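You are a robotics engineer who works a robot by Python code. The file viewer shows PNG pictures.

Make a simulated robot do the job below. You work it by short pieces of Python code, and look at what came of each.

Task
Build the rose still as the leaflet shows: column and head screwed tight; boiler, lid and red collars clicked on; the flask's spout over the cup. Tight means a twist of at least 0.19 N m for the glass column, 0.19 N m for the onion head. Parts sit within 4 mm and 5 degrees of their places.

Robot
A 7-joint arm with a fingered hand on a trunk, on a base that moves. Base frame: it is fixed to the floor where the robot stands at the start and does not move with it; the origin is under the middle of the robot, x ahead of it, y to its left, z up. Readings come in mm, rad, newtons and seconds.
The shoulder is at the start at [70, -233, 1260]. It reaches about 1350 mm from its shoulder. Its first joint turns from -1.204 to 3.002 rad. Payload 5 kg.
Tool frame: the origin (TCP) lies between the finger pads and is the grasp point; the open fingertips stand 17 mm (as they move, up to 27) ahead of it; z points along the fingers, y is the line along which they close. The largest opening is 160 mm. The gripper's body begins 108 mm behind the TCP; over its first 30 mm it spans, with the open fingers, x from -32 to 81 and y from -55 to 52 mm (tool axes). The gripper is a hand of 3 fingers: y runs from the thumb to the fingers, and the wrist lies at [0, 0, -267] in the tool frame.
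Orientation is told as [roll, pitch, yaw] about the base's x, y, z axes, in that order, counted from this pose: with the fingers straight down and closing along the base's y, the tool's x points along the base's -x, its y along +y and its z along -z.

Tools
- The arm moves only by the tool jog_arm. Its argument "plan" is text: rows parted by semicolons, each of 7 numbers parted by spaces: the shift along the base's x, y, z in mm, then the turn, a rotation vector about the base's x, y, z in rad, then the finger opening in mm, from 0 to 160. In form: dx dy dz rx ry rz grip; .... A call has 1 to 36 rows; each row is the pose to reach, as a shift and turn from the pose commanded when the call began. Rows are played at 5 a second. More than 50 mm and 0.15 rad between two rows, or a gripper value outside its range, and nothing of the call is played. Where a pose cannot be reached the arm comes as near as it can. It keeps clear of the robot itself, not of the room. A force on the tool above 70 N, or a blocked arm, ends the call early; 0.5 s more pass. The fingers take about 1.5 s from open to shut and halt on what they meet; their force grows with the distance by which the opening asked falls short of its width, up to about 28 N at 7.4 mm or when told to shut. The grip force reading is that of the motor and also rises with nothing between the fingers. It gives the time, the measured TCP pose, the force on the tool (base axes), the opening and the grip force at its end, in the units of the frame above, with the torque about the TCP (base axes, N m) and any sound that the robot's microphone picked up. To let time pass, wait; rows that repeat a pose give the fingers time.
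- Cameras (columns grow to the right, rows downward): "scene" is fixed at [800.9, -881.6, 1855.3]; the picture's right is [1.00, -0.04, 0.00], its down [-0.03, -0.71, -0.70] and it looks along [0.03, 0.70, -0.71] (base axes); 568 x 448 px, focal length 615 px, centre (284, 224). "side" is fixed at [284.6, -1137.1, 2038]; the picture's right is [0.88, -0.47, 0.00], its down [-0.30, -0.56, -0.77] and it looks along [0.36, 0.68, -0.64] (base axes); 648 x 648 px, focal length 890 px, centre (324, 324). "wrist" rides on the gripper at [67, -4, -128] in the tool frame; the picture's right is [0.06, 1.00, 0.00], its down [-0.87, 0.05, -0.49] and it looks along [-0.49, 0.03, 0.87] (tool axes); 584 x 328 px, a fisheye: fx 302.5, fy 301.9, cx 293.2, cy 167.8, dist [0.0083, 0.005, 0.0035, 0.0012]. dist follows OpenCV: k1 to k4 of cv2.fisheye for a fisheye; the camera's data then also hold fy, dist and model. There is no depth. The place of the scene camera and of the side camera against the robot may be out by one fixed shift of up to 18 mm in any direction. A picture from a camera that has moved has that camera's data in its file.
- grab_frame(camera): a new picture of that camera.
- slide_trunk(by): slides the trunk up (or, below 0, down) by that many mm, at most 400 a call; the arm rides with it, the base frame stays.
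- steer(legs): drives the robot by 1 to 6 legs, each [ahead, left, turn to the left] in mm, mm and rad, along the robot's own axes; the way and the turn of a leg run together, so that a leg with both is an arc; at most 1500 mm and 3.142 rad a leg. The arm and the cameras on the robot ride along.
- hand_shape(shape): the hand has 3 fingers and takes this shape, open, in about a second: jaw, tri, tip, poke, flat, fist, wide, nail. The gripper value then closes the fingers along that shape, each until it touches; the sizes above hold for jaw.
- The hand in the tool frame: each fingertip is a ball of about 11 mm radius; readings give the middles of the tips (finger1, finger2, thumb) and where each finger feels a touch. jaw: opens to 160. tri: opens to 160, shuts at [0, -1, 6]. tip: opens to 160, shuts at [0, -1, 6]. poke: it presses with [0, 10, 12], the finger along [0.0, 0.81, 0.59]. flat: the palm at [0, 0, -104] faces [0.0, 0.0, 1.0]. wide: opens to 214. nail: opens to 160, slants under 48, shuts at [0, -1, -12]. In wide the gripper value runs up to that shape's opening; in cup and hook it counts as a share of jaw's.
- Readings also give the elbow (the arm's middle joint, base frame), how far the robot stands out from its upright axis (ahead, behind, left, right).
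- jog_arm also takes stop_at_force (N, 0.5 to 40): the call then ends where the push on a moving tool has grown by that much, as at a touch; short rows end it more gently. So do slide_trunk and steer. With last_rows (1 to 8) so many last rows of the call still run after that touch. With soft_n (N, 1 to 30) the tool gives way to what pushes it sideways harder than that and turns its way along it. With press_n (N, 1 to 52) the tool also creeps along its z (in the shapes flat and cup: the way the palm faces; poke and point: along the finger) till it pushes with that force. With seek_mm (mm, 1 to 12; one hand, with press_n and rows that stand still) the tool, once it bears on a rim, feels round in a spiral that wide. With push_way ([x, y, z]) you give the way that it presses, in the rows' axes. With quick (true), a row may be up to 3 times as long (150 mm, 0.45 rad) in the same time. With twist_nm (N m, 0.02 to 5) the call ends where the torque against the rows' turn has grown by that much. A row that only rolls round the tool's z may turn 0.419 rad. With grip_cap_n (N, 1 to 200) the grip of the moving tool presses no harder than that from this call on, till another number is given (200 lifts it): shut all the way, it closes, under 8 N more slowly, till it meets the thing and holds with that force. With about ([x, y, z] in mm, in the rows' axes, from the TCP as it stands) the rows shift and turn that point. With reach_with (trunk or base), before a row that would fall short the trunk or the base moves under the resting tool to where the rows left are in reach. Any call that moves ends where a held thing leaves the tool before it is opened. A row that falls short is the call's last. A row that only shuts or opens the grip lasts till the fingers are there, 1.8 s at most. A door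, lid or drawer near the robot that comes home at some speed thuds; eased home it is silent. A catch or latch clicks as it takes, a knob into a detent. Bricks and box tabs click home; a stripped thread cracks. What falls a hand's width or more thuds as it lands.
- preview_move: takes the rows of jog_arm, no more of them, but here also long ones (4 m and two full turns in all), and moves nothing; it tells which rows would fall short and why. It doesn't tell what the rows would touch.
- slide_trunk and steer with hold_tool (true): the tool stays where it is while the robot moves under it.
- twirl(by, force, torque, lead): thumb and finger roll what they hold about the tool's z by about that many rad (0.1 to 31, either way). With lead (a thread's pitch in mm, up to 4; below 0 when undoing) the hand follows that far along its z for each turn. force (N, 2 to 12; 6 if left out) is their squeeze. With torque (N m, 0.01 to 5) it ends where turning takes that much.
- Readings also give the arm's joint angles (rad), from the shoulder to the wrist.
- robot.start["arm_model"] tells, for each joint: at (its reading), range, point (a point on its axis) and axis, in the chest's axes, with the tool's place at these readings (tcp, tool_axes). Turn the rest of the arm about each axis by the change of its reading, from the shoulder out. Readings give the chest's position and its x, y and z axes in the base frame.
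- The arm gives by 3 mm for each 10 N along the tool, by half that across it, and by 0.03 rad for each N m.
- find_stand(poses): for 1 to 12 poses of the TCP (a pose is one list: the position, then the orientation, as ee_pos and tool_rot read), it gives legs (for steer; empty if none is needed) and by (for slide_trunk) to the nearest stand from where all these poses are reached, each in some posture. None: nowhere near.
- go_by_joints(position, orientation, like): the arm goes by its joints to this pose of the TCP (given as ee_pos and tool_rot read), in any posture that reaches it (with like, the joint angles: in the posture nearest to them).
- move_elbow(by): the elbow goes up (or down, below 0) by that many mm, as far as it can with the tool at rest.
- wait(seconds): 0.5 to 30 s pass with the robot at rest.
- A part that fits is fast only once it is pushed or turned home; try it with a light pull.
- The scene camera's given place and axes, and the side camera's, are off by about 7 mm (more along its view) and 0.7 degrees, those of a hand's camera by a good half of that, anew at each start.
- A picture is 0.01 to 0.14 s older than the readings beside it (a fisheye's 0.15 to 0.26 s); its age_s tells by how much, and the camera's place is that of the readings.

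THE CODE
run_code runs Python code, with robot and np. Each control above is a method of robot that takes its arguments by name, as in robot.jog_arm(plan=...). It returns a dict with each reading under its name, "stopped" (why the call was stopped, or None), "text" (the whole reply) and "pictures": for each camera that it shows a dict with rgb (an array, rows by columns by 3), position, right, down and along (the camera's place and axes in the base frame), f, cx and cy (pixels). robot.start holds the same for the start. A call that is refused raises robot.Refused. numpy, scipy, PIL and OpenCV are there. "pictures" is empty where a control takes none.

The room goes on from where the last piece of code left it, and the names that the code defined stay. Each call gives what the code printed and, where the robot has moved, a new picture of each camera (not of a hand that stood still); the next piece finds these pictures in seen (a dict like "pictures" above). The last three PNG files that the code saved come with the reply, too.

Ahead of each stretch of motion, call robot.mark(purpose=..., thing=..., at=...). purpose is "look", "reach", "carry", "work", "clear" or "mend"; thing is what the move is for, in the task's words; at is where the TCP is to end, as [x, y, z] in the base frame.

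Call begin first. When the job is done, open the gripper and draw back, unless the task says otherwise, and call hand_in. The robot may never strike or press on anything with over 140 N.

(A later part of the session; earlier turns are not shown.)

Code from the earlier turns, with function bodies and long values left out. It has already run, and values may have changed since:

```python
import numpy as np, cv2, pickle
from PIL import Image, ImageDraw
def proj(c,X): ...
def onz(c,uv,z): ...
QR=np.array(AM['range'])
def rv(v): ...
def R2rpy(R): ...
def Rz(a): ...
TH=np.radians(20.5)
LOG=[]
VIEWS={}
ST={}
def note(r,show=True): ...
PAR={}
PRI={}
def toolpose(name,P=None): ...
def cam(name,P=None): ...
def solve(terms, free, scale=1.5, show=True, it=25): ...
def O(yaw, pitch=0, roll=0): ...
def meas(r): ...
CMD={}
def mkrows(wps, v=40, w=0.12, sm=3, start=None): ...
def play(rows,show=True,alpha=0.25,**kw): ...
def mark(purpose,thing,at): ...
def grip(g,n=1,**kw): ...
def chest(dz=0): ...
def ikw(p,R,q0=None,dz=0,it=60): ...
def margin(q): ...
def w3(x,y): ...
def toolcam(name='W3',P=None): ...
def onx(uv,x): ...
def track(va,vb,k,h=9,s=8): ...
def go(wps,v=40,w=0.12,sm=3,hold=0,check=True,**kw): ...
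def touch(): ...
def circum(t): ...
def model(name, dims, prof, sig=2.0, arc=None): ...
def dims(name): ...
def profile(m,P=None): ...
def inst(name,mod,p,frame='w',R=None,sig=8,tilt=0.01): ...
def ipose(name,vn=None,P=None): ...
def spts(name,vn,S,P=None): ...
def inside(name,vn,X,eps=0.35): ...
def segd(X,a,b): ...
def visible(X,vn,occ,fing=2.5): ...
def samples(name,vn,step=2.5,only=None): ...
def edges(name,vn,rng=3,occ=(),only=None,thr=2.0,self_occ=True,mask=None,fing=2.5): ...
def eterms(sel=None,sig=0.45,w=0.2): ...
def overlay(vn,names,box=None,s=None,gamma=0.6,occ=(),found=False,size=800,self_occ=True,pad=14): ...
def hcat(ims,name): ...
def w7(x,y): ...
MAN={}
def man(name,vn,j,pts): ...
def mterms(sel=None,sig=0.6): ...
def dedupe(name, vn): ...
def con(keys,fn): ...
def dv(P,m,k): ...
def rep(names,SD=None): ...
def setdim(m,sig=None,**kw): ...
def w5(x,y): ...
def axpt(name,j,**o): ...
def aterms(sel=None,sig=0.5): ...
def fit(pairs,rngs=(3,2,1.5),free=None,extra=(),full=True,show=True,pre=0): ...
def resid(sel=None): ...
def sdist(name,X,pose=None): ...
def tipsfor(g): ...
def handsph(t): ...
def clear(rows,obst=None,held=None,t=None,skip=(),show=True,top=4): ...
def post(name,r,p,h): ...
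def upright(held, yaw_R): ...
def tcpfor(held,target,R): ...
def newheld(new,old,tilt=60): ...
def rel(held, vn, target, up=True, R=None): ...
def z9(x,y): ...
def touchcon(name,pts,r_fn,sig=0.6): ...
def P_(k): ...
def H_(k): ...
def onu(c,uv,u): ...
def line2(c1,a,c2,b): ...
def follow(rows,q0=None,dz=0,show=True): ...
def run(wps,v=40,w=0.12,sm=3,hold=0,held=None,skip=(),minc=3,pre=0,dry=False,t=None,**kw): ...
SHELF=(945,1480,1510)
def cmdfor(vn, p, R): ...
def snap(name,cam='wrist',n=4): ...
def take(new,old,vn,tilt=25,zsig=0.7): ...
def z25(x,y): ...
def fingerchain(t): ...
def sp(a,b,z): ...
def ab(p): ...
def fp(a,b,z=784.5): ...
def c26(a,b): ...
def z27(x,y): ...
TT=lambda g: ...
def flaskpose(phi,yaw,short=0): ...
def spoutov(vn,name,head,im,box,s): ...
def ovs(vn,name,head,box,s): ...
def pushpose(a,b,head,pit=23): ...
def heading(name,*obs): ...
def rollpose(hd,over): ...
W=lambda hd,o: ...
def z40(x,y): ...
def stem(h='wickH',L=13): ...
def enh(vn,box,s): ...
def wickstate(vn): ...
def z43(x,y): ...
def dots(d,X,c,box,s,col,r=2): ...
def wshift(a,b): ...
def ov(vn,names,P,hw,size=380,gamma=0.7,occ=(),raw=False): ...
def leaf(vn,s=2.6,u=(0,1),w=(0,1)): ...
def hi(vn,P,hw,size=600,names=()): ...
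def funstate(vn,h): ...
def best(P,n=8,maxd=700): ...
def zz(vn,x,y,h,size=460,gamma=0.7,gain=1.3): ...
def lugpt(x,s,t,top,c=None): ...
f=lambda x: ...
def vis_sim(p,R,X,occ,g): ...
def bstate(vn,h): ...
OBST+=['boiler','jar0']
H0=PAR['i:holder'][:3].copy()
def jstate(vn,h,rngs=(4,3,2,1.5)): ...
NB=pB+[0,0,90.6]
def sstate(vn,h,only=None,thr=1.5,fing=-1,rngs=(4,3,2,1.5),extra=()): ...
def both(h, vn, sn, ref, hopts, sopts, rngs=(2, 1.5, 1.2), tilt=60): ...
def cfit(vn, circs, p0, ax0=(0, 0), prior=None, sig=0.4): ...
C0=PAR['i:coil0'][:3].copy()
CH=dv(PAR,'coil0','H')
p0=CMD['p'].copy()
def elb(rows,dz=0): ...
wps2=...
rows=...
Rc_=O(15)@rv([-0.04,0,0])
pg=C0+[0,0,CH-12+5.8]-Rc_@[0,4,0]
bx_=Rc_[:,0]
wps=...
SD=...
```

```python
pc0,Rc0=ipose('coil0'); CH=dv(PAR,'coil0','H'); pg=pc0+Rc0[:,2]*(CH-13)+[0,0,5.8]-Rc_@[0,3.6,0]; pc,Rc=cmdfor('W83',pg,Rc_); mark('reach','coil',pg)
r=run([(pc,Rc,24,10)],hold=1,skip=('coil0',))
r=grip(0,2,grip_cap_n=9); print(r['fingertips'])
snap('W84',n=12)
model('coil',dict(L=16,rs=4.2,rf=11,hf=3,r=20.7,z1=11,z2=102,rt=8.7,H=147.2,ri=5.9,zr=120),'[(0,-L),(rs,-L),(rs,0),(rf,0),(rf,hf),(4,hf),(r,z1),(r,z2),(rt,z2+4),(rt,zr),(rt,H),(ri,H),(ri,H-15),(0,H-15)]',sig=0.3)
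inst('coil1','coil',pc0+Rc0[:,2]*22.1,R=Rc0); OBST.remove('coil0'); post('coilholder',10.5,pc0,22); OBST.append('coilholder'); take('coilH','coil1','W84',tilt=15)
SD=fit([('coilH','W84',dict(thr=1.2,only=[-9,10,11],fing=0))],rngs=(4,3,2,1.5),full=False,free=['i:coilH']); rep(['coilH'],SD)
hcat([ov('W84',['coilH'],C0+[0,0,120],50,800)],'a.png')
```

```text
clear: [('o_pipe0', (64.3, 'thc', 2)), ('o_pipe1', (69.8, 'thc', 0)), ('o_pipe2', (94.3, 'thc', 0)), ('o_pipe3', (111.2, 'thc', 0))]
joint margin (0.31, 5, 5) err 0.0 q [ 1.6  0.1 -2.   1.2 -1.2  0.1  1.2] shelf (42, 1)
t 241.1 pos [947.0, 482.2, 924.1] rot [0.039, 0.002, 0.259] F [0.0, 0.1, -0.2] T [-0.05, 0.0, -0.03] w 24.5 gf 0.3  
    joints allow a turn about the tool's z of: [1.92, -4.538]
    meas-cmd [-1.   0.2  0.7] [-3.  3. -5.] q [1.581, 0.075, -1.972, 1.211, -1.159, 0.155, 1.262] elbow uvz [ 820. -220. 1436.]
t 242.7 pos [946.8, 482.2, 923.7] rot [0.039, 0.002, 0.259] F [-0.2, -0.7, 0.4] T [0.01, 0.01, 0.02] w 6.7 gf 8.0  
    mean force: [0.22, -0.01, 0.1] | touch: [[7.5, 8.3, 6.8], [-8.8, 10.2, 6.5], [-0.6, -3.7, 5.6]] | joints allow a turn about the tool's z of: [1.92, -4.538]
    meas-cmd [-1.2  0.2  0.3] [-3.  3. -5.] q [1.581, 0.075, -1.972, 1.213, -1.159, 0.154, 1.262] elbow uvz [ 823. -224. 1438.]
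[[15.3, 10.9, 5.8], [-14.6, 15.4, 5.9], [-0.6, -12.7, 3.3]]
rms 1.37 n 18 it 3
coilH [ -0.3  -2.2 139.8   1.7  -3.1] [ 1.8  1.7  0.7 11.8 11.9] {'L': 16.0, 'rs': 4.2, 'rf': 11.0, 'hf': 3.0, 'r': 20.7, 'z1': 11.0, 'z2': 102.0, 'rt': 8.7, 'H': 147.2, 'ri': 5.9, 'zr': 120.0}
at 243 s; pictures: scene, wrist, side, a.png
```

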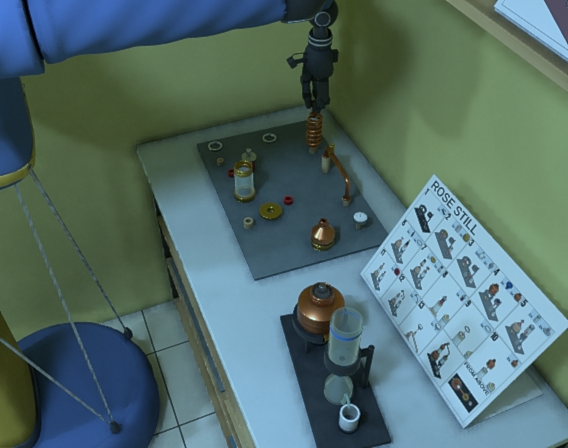

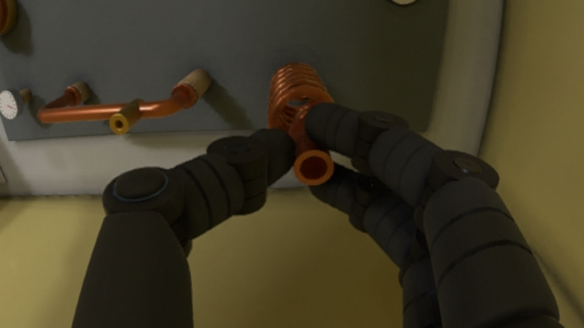

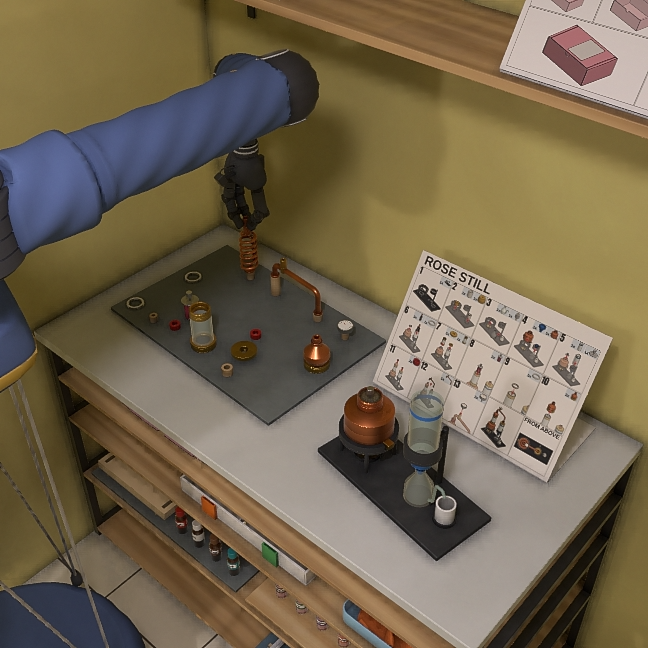

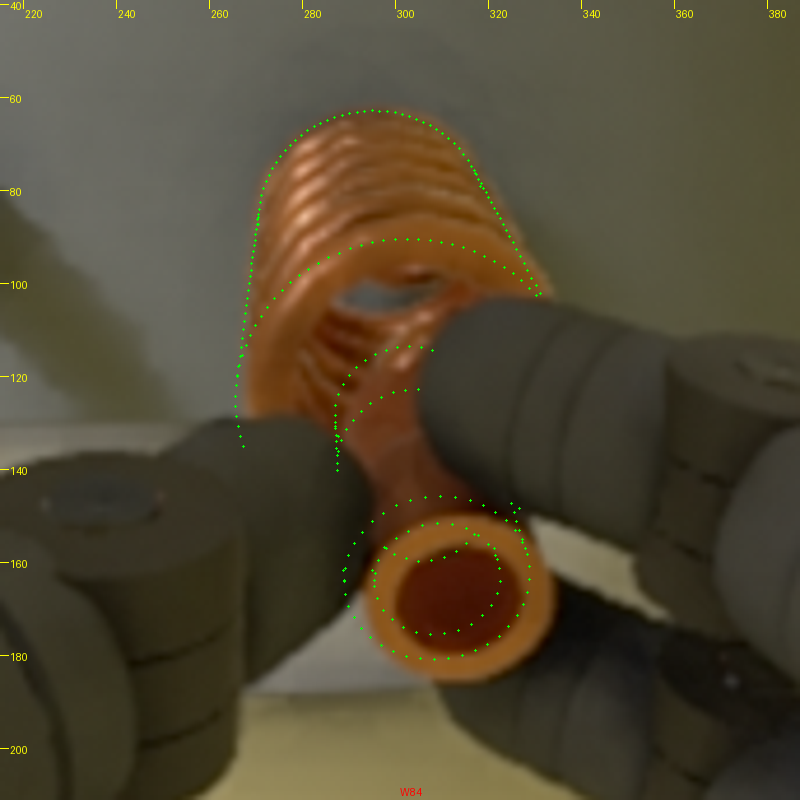

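```python
man('coilH','W84',10,[(293.5,167.5),(334,167.5),(314,149),(313,185.5)])
ftool=PAR['i:coilH'][:3].copy(); tp,tR=toolpose('W84'); b_t=tR.T@(ipose('coil1')[0]-tp); PAR['i:coilH'][:3]=b_t; PRI['i:coilH'][0][:3]=b_t; PRI['i:coilH'][1][:]=[.6,.6,.6,40,40]
SD=fit([('coilH','W84',dict(thr=1.2,only=[10,11],fing=-3))],pre=2,rngs=(2,1.5),full=False,free=['i:coilH']); rep(['coilH'],SD); print(ipose('coilH','W84')[1][:2,2]*1000)
p0=CMD['p'].copy(); R1=upright('coilH',Rz(np.radians(-5))@tR); pt=tcpfor('coilH',[H0[0],H0[1],888.3],R1); print(pt)
mark('carry','coil',pt)
wps=[(p0+[0,0,20],None,None,9),(p0+[-8,-3,25],None,None,12),(np.array([872,430,955.]),None,None,30),(np.array([862,260,1005.]),R1,None),(np.array([865,60,1060.]),R1,None),(np.array([850,-130,1075.]),R1,None,34)]
rows=run(wps,held='coilH',dry=True,skip=('coilholder',)); clear(rows[3:],held='coilH',top=6)
hcat([ov('W84',['coilH'],C0+[0,0,120],50,700)],'a.png')
```

```text
rms 0.9 n 43 it 3
coilH [ -1.   -2.1 139.1 -13.9   0.1] [0.6 0.6 0.5 4.2 4.4] {'L': 16.0, 'rs': 4.2, 'rf': 11.0, 'hf': 3.0, 'r': 20.7, 'z1': 11.0, 'z2': 102.0, 'rt': 8.7, 'H': 147.2, 'ri': 5.9, 'zr': 120.0}
[-5.3 12.4]
[ 937.1 -283.2 1027.4]
clear: [('floor*', (5.2, 'held', 0)), ('boiler*', (36.2, 'held', 23)), ('sieve*', (38.8, 'held', 23)), ('o_pipe0*', (55.0, 'held', 4))]
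joint margin (0.14, 5, 23) err 0.0 q [ 2.   1.2 -2.2  2.2 -1.3  0.1  1.1] shelf (27, 4)
24 rows
clear: [('coilholder*', (-6.9, 'held', 0)), ('floor*', (5.2, 'held', 0)), ('boiler*', (36.2, 'held', 20)), ('sieve*', (38.8, 'held', 20)), ('o_pipe0*', (55.0, 'held', 1)), ('o_column*', (63.9, 'held', 7))]
at 243 s; pictures: a.png
```

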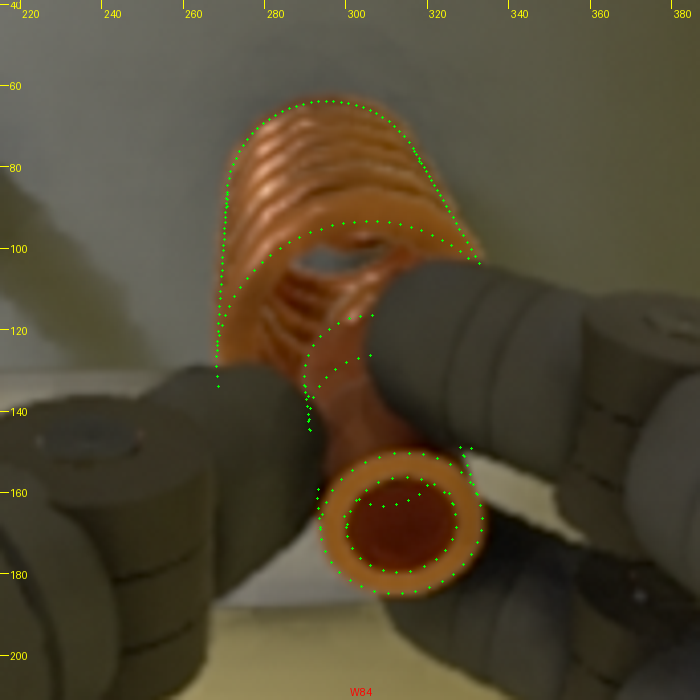

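```python
wps=[(p0+[0,0,24],None,None,9),(p0+[-6,-2,26],None,None,8),(np.array([872,430,955.]),None,None,30),(np.array([862,260,1005.]),R1,None),(np.array([865,60,1060.]),R1,None),(np.array([868,-170,1078.]),R1,None,34)]
r=run(wps,held='coilH',skip=('coilholder',),minc=4)
def trunk(by,**kw):
    c0=ST['chest position'][2]; r=note(robot.slide_trunk(by=by,**kw)); p,R=meas(r); CMD['p']=CMD['p']+[0,0,by] if not kw.get('hold_tool') and not r['stopped'] else (CMD['p'] if not r['stopped'] else p); print('chest',c0,'->',r['chest position'][2],'meas-cmd',p-CMD['p']); return r
r=trunk(98)
import inspect; 
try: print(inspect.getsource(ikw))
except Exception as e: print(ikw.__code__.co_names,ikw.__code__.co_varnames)
snap('W85',n=8); snap('S31','side',12)
```

```text
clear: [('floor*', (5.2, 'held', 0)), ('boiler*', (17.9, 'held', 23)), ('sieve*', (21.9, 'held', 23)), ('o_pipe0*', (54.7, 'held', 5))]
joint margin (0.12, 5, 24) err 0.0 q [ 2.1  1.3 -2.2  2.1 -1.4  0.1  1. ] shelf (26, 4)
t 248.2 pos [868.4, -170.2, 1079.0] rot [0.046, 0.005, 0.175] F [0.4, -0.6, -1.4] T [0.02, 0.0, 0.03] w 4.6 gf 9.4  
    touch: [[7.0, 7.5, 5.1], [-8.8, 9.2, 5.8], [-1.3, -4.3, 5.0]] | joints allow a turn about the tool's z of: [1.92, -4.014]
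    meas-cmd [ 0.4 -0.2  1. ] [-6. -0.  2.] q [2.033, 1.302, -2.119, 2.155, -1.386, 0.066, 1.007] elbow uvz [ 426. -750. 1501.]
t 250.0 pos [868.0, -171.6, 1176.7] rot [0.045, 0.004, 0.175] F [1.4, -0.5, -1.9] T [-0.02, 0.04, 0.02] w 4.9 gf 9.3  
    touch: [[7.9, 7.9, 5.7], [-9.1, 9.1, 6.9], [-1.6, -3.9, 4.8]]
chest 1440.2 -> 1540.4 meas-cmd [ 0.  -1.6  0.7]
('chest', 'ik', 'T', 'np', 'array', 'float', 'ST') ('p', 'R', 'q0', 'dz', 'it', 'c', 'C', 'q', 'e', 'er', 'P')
at 250 s; pictures: scene, wrist, side
```

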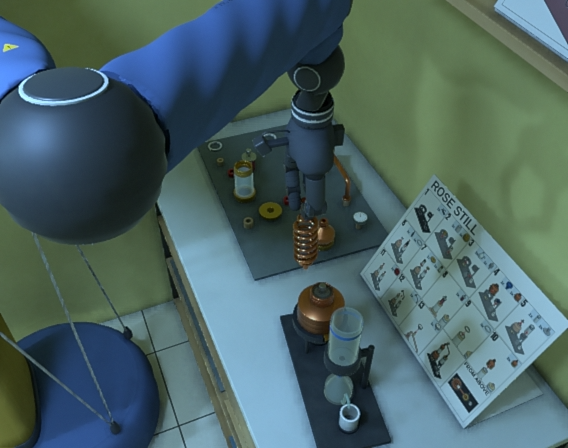

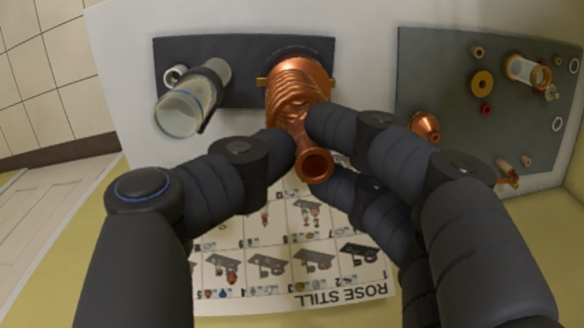

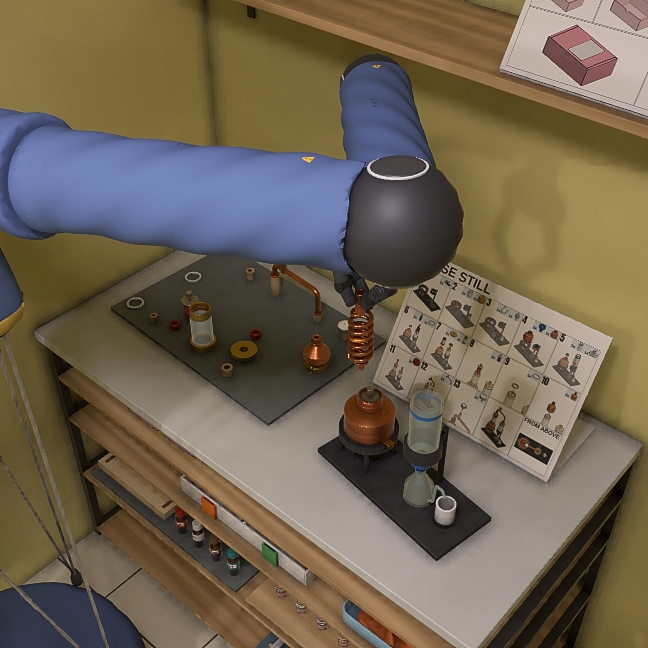

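```python
snap('C31','scene',12)
tp,tR=toolpose('W85'); P_=tp+tR@[3,-2,139]
hcat([zz('W84',298,100,45,600),zz('W85',298,100,45,600),ov('S31',[],P_+[0,0,15],45,600)],'a.png')
```

```text
at 250 s; pictures: a.png
```

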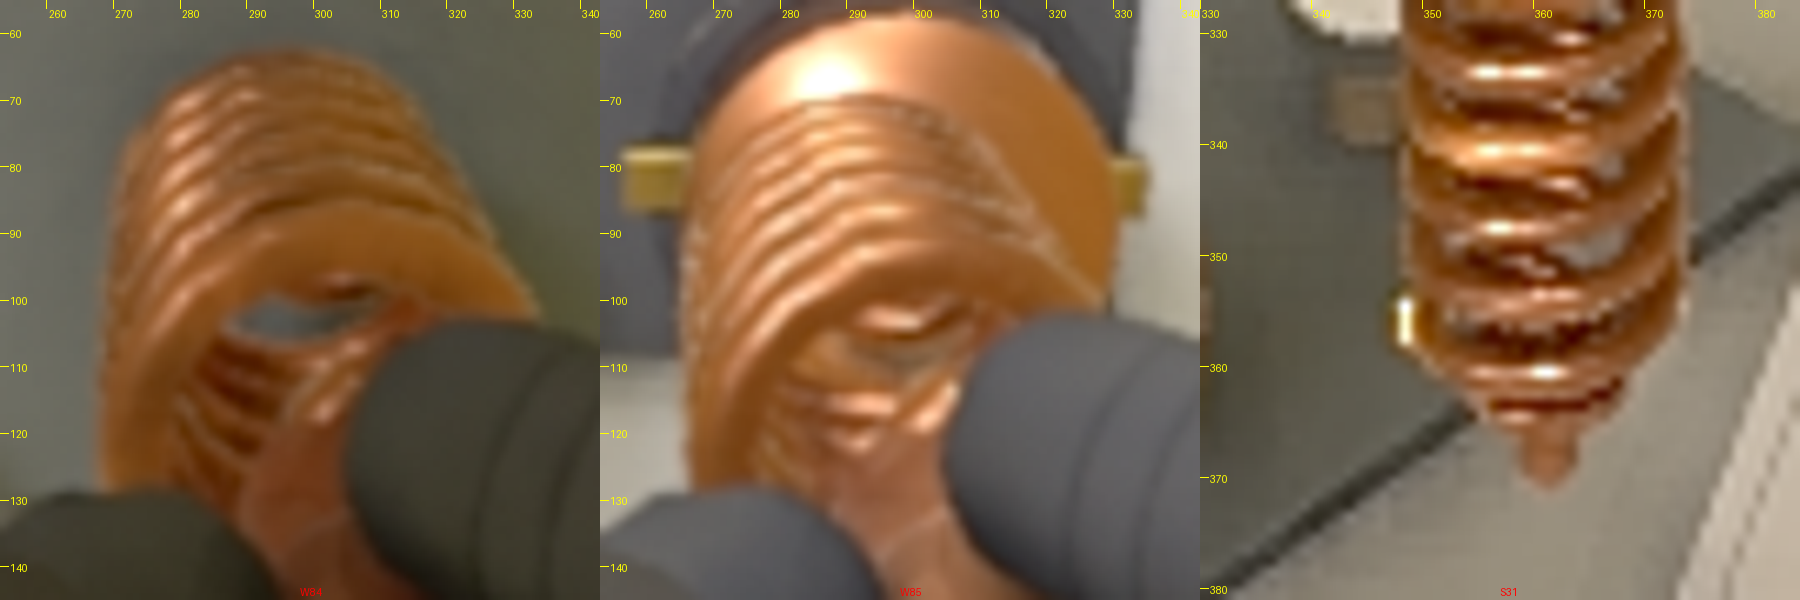

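```python
pr,Rr=ipose('coilH','W84'); U84=proj(cam('W84'),pr+Rr[:,2]*11)[0]
def coilpose(vn,h,old,shift):
    newheld(h,old); PRI['i:'+h][1][:]=[20,20,1.0,200,200]
    ex=[(['i:'+h],lambda P:(proj(cam(vn),(lambda pR:pR[0]+pR[1][:,2]*11)(ipose(h,vn,P)))[0]-U84-shift)/0.1)]
    man(h,vn,10,[(293.5,167.5),(334,167.5),(314,149),(313,185.5)]); T=mterms(lambda a,b:a==h)+ex; solve(T,['i:'+h],show=False,scale=50); MAN.pop((h,vn,10),None) if 'MAN' in globals() else None
    fit([(h,vn,dict(thr=1.2,only=[10,11],fing=-3))],rngs=(3,2,1.5),full=False,free=['i:'+h],extra=ex,show=False)
    p,R=ipose(h,vn); print(vn,PAR['i:'+h],'flange',p,'tilt',R[:2,2]*1000); return p,R
p,R=coilpose('W85','coilH2','coilH',np.array([-4.7,6.3]))
inst('tmpW','coil',p,R=R)
hcat([ov('W85',['coilH2'],p+[0,0,100],50,600),ov('S31',['tmpW'],p+[0,0,60],90,600),ov('C31',['tmpW'],p+[0,0,60],90,600)],'a.png')
J1=PAR['i:jar'][:3].copy(); tp,tR=toolpose('W85'); R1=upright('coilH2',tR); pt=tcpfor('coilH2',[J1[0],J1[1],888.3],R1); print(pt,R2rpy(R1))
wps=[(pt+[-30,48,153],R1,None,30),(pt+[0,0,150],R1,None,22),(pt+[0,0,122],R1,None,14)]
rows=run(wps,held='coilH2',hold=4,dry=True)
```

```text
W85 [ -7.1  -6.1 138.3 -28.8 -55.1] flange [ 874.5 -169.4 1037.6] tilt [-54.6  25.6]
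[ 937.8 -283.1 1026.8] [0.1 0.1 0.2]
clear: [('jar*', (14.6, 'held', 13)), ('holder*', (90.3, 'held', 13)), ('post*', (91.0, 'held', 13)), ('sieve*', (96.5, 'held', 0))]
joint margin (0.06, 5, 5) err 0.0 q [ 2.   1.4 -2.2  1.9 -1.4  0.1  0.7] shelf (102, 7)
14 rows
at 250 s; pictures: a.png
```

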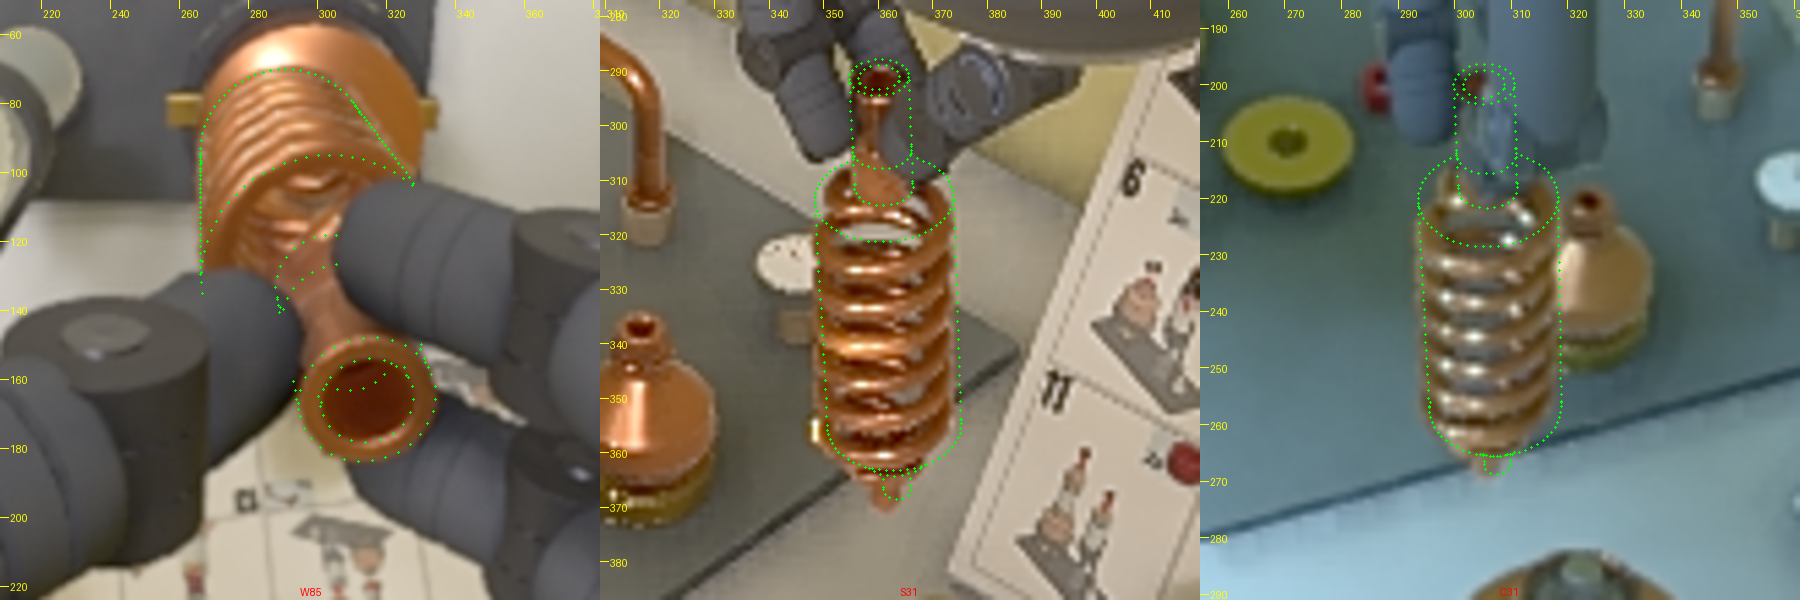

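```python
snap('W86',n=12); snap('S32','side',12)
print(np.abs(VIEWS['W86']['f32']-VIEWS['W85']['f32'])[55:130,260:335].mean(), np.abs(VIEWS['S32']['f32']-VIEWS['S31']['f32'])[320:372,345:376].mean())
fit([('tripod','W86',dict(thr=1.0,only=[1,2],occ=['boiler','coilH2'])),('holder','W86',dict(thr=1.0,only=[1,2],occ=['jar'])),('jar','W86',dict(thr=1.2,only=[2,3,4,5])),('cup','W86',dict(occ=['jar','holder']))],rngs=(3,2,1.5),full=False,free=['v:W86','i:jar']); print(PAR['v:W86'],PAR['i:jar'])
hcat([ov('W86',['jar','tripod','boiler','cup'],sp(-70,0,880),150,900,occ=['boiler','coilH2']),zz('W86',298,100,45,900)],'a.png')
```

```text
0.31708148 0.23686929
rms 1.35 n 245 it 3
[-1.   1.  -0.   1.1  1.  -0.1] [ 935.9 -277.8  883.7    1.5    0.4]
at 250 s; pictures: a.png
```

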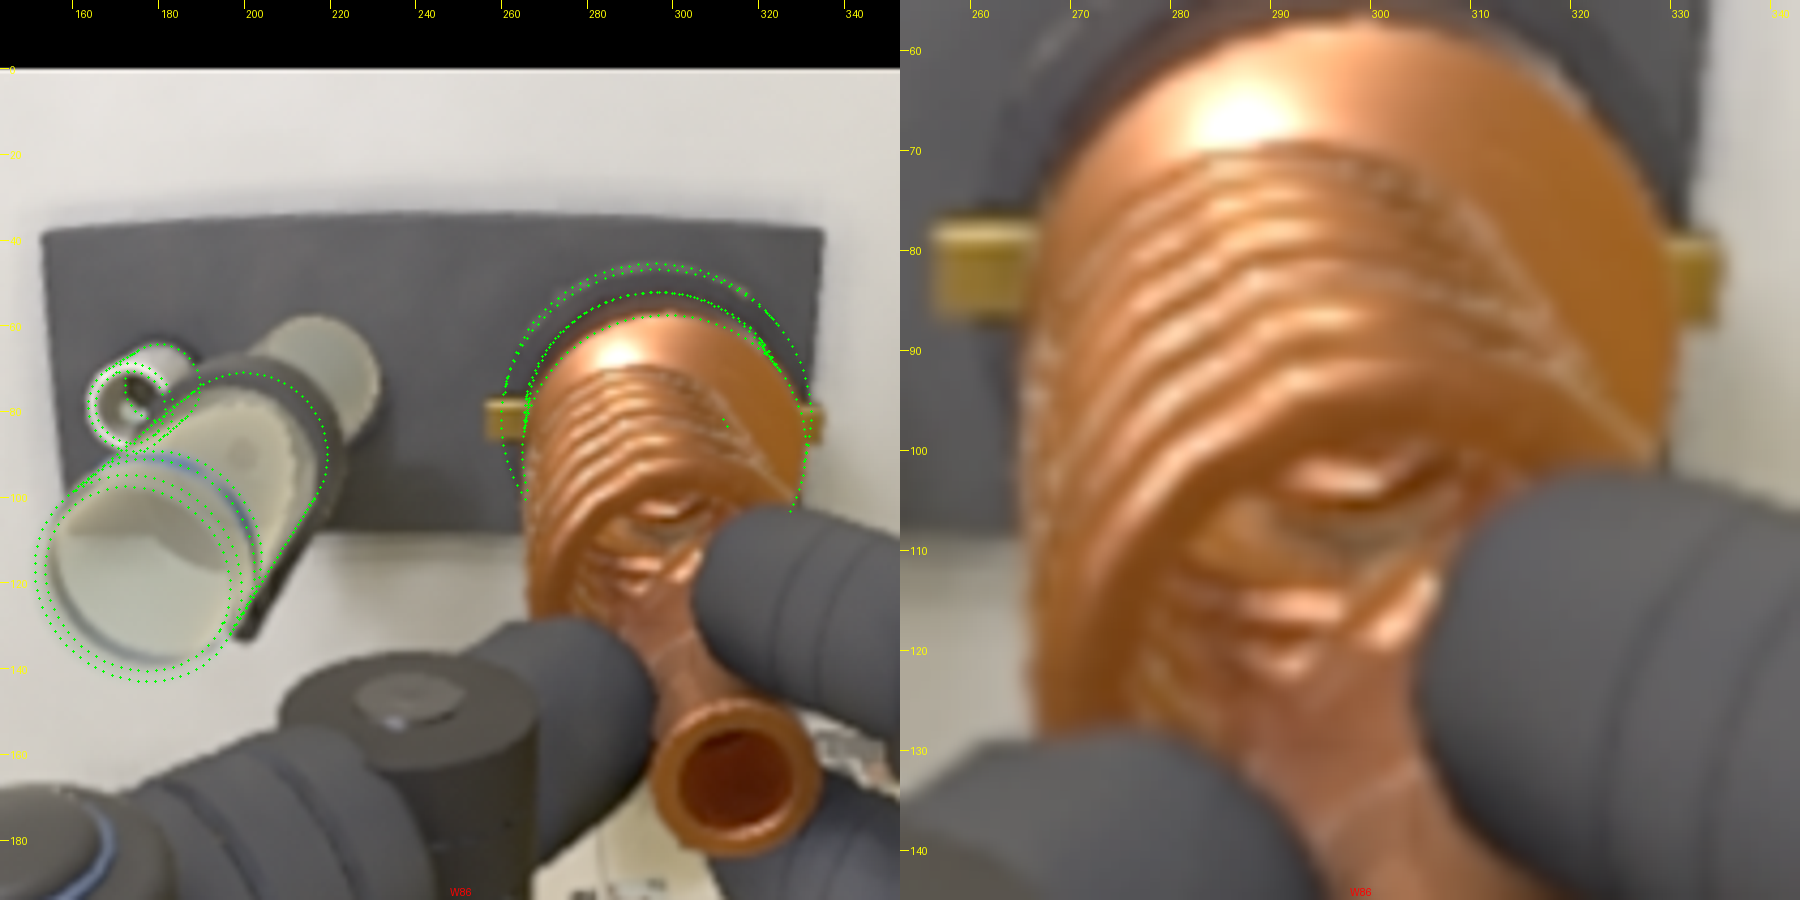

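```python
setdim('coil',L=18,rs=4.0)
def coilpose(vn,h,old,dx,sn=None,tipuv=None,off=(0,0),sy=3.0):
    newheld(h,old); PRI['i:'+h][1][:]=[20,20,1.0,200,200]
    def f(P):
        p,R=ipose(h,vn,P); o=[(proj(cam(vn),p+R[:,2]*11)[0][0]-U84[0]-dx)/0.15]
        if sn: o+=list((proj(cam(sn),p-R[:,2]*14)[0]-off-np.array(tipuv))/[0.1,sy])
        return np.array(o)
    fit([(h,vn,dict(thr=1.2,only=[10,11],fing=-3))],rngs=(3,2,1.5),full=False,free=['i:'+h],extra=[(['i:'+h],f)],show=False)
    p,R=ipose(h,vn); print(vn,PAR['i:'+h],'flange',p,'tilt',R[:2,2]*1000,f(PAR)); return p,R
newheld('coilH2','coilH2'); PAR['i:coilH2'][0]+=3; PAR['i:coilH2'][4]+=20
p,R=coilpose('W86','coilH3','coilH2',-4.7,'S32',(361.2,368.0),(0.3,0))
inst('tmpW','coil',p,R=R)
hcat([ov('W86',['coilH3'],p+[0,0,100],50,600),ov('S31',['tmpW'],p+[0,0,60],90,600),ov('C31',['tmpW'],p+[0,0,60],90,600)],'b.png')
J1=np.array([936.1,-277.9,885.0]); tp,tR=toolpose('W86'); R1=upright('coilH3',tR); pt=tcpfor('coilH3',[J1[0],J1[1],888.3],R1); print(pt,R2rpy(R1))
pc,Rc=cmdfor('W86',pt,R1)
wps=[(pc+[-30,48,153],Rc,None,30),(pc+[0,0,150],Rc,None,22),(pc+[0,0,120],Rc,None,14)]
r=run(wps,held='coilH3',hold=5,minc=6)
snap('W87',n=12); snap('S33','side',12); snap('C33','scene',12)
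p,R=ipose('coilH3','W87'); inst('tmpW','coil',p,R=R)
hcat([ov('W87',['coilH3','jar'],p+[0,0,60],50,600,occ=['coilH3']),ov('S33',['tmpW','jar'],p+[0,0,0],60,600),ov('C33',['tmpW','jar'],p+[0,0,0],60,600)],'a.png')
```

```text
W86 [ -4.8  -6.2 137.8 -32.7 -43.5] flange [ 871.2 -168.8 1038.1] tilt [-41.8  27.5] [ 0.   0.  -0.6]
[ 937.8 -282.7 1026.2] [0.1 0.  0.2]
clear: [('jar*', (13.3, 'held', 9)), ('holder*', (86.3, 'held', 14)), ('post*', (87.3, 'held', 14)), ('sieve*', (95.9, 'held', 0))]
joint margin (0.07, 5, 6) err 0.0 q [ 2.   1.4 -2.2  1.9 -1.4  0.1  0.7] shelf (106, 14)
t 253.0 pos [938.3, -284.2, 1145.8] rot [0.084, 0.04, 0.177] F [0.4, -1.0, -1.5] T [-0.03, 0.02, 0.01] w 4.9 gf 8.6  
    mean force: [-0.02, -0.25, -1.13] | touch: [[6.6, 8.4, 5.8], [-9.6, 9.7, 5.6], [-2.1, -4.1, 4.7]] | joints allow a turn about the tool's z of: [2.269, -3.665]
    meas-cmd [-0.4 -1.3 -0.4] [-2. -1.  4.] q [1.957, 1.391, -2.094, 1.874, -1.393, 0.105, 0.649] elbow uvz [ 387. -763. 1577.]
at 253 s; pictures: scene, wrist, side, b.png, a.png
```

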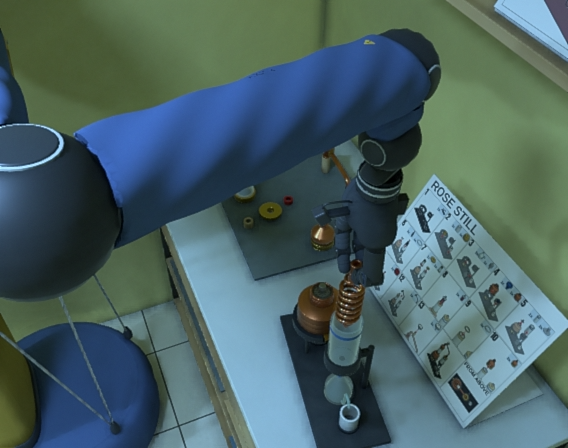

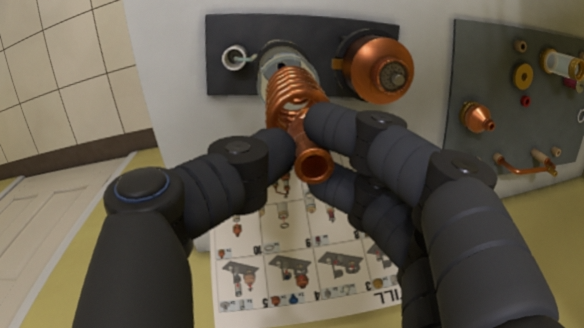

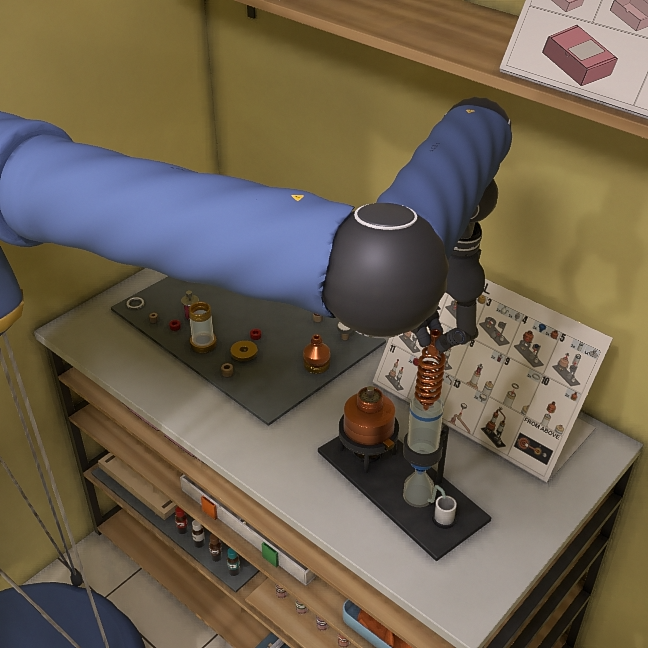

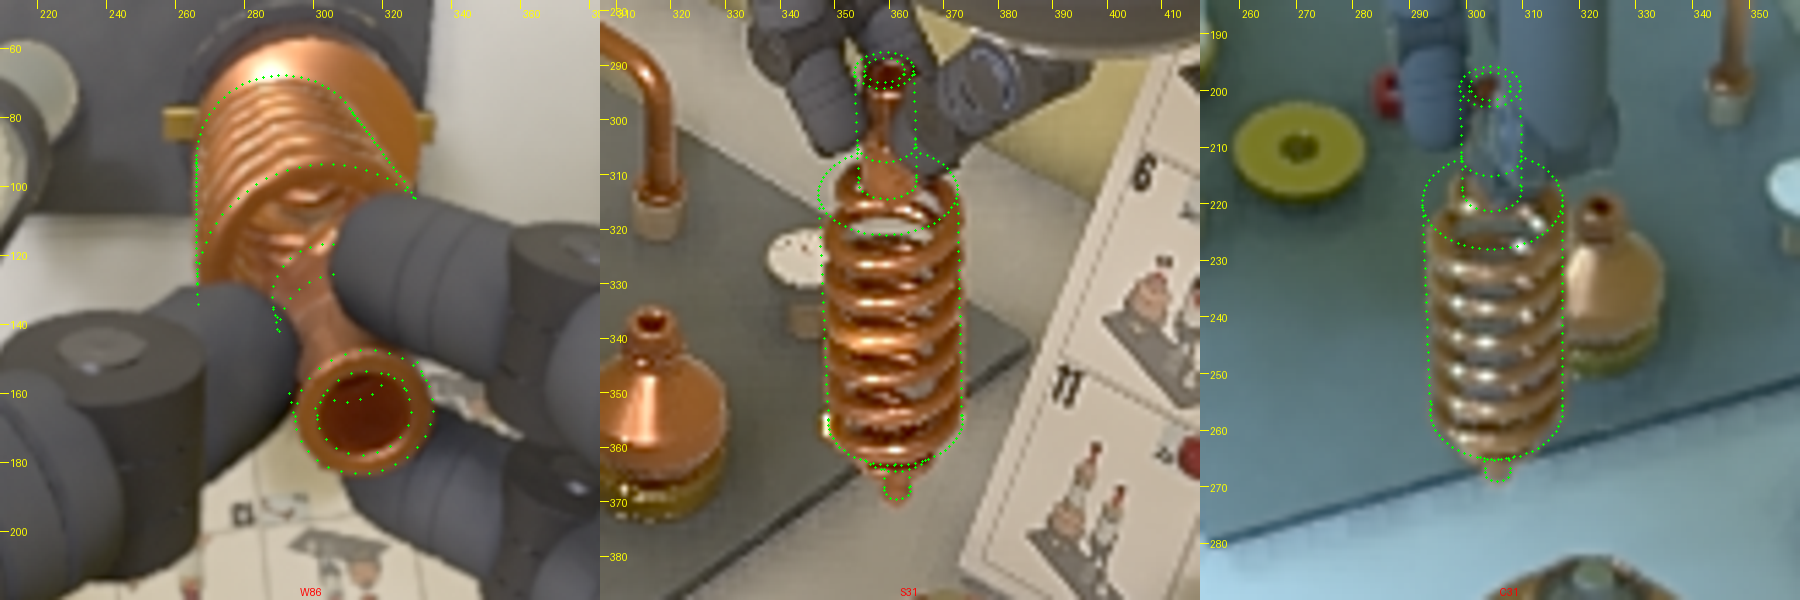

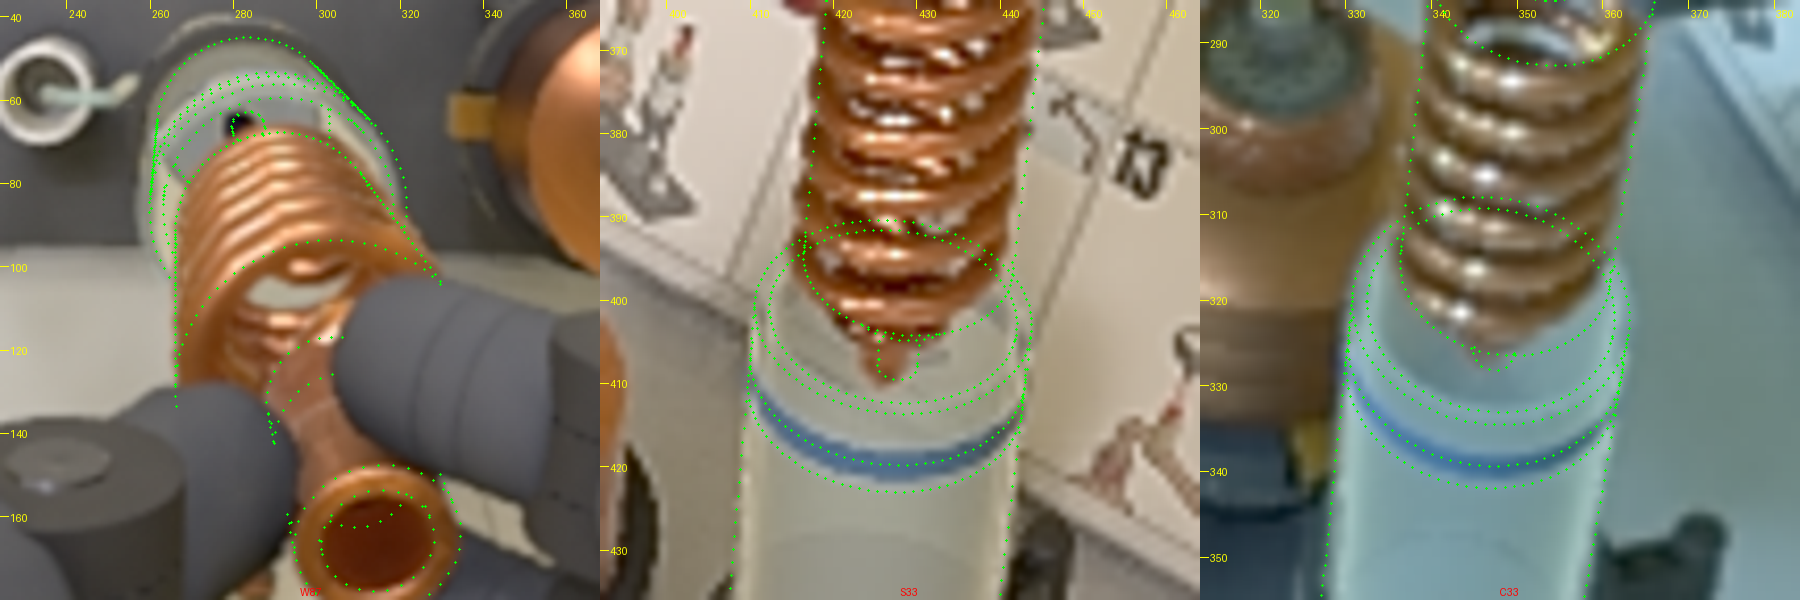

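```python
def vfit(vn,h,free=()):
    fit([('tripod',vn,dict(thr=1.0,only=[1,2],occ=['boiler',h,'jar'])),('boiler',vn,dict(thr=1.5,only=[2,4,5],occ=[h,'jar'])),('holder',vn,dict(thr=1.0,only=[1,2],occ=['jar',h])),('cup',vn,dict(occ=['jar','holder']))],rngs=(4,3,2,1.5),full=False,free=['v:'+vn]+list(free),show=False); print('v',PAR['v:'+vn]); resid(lambda a,b:b==vn)
vfit('W87','coilH3')
SD=fit([('jar','W87',dict(thr=1.0,only=[4,5,7],occ=['coilH3'],fing=1)),('jar','W86',dict(thr=1.2,only=[2,3,4,5]))],rngs=(2,1.5),full=False,free=['i:jar']); rep(['jar'],SD)
print('hole',onz(cam('W87'),np.array([281.3,66.0]),888.3))
p,R=coilpose('W87','coilH4','coilH3',-4.7,'S33',(425.8,408.0),(0.1,0))
inst('tmpW','coil',p,R=R); print('tip',p-R[:,2]*18-PAR['i:jar'][:3])
hcat([ov('W87',['coilH4','jar'],p+[0,0,0],45,600,occ=['coilH4']),zz('W87',286,72,28,600),ov('S33',['tmpW','jar'],p+[0,0,50],90,600)],'a.png')
```

```text
v [ 0.3  1.5  0.1  2.4  0.4 -1. ]
tripod/W87 n68/103 0.39; boiler/W87 n133/143 0.39; holder/W87 n43/77 0.55; cup/W87 n49/93 0.45; 
rms 1.21 n 162 it 3
jar [ 936.4 -278.4  885.2   -2.    -1.8] [0.5 0.5 0.5 4.5 4.3] {'r': 27.6, 'H': 119.9, 'ri': 24.7, 'b1': 98.0, 'b2': 105.6, 't': 3.0, 'rh': 5.0}
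hole [ 935.5 -278.9  888.3]
W87 [ -1.5  -6.4 137.6 -38.9 -20.9] flange [ 934.5 -278.  1008.2] tilt [21.8 -1.3] [ 0.   0.  -0.6]
tip [ -2.3   0.4 105. ]
at 253 s; pictures: a.png
```

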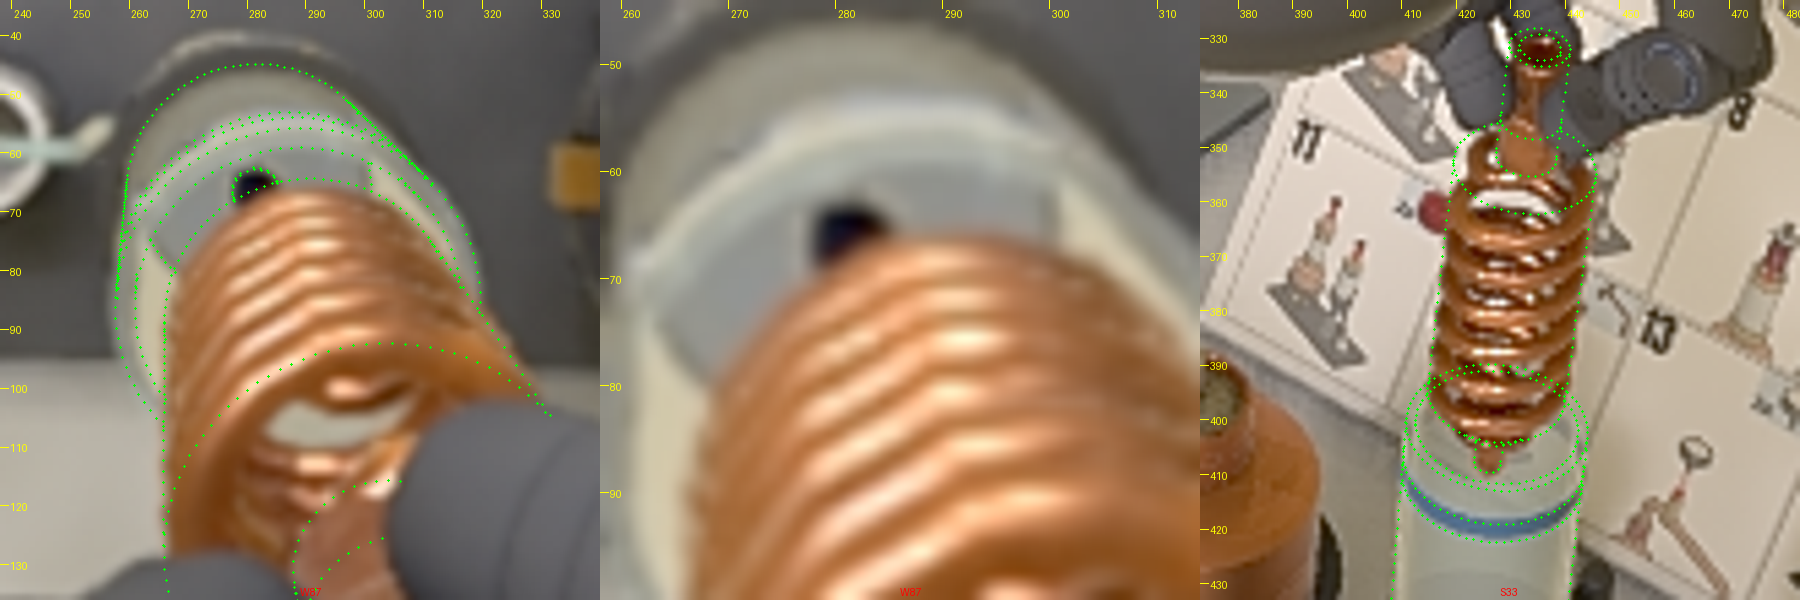

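```python
tp,tR=toolpose('W87'); dz=888.3-p[2]; pc=CMD['p']+np.array([1.3,-0.6,dz]); Rc=CMD['R']; mark('carry','coil',pc)
r=go([(pc+[0,0,112],None,None,8),(pc+[0,0,60],None,None,22),(pc+[0,0,27],None,None,14)],sm=2,check=False)
rows=[(pc+[0,0,z],Rc,0) for z in (24,21,18,15,12,9,6,3,1,-1,-3)]
r=play(rows,stop_at_force=3.5); print('seat TCP z',pc[2])
snap('W88',n=12); snap('S34','side',12); snap('C34','scene',12)
vfit('W88','coilH4'); p,R=ipose('coilH4','W88'); print(p); inst('tmpW','coil',p,R=R)
hcat([ov('W88',['coilH4','jar'],p+[0,0,100],50,600,occ=['coilH4']),ov('S34',['tmpW'],p+[0,0,40],100,600),ov('C34',['tmpW'],p+[0,0,40],100,600)],'a.png')
```

```text
t 254.9 pos [940.1, -282.9, 1052.9] rot [0.084, 0.04, 0.177] F [-0.1, -0.9, -2.6] T [0.0, -0.02, 0.0] w 4.5 gf 9.2  
    touch: [[7.1, 7.5, 6.6], [-9.4, 9.3, 5.8], [-1.4, -3.6, 3.8]] | joints allow a turn about the tool's z of: [2.269, -3.665]
    meas-cmd [ 0.1  0.6 -0.4] [-2. -1.  4.] q [1.857, 1.353, -2.19, 1.829, -1.208, 0.059, 0.634] elbow uvz [ 408. -758. 1564.]
t 257.3 pos [938.9, -282.6, 1030.9] rot [0.084, 0.04, 0.177] F [-0.3, -0.1, 1.1] T [-0.03, 0.01, -0.02] w 5.1 gf 9.3 STOP: stopped in row 10: the force on the tool changed by as much as was asked; the commanded pose now lies on the row's line, as far along as the tool got
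    touch: [[6.9, 8.1, 6.0], [-8.5, 9.1, 5.7], [-1.0, -4.5, 5.1]] | joints allow a turn about the tool's z of: [2.269, -3.665] | stopped in row 10: the force on the tool changed by as much as was asked; the commanded pose now lies on the row's line, as far along as the tool got
    meas-cmd [-1.1  0.9  7.6] [-2. -1.  4.] q [1.789, 1.347, -2.159, 1.813, -1.176, 0.044, 0.625] elbow uvz [ 413. -755. 1554.]
seat TCP z 1026.3001823969857
v [ 0.7  0.9 -0.7  1.8  0.7 -0.8]
tripod/W88 n81/95 0.41; boiler/W88 n132/150 0.64; holder/W88 n76/110 0.43; cup/W88 n80/114 0.38; 
[ 935.5 -277.6  892.4]
at 257 s; pictures: scene, wrist, side, a.png
```

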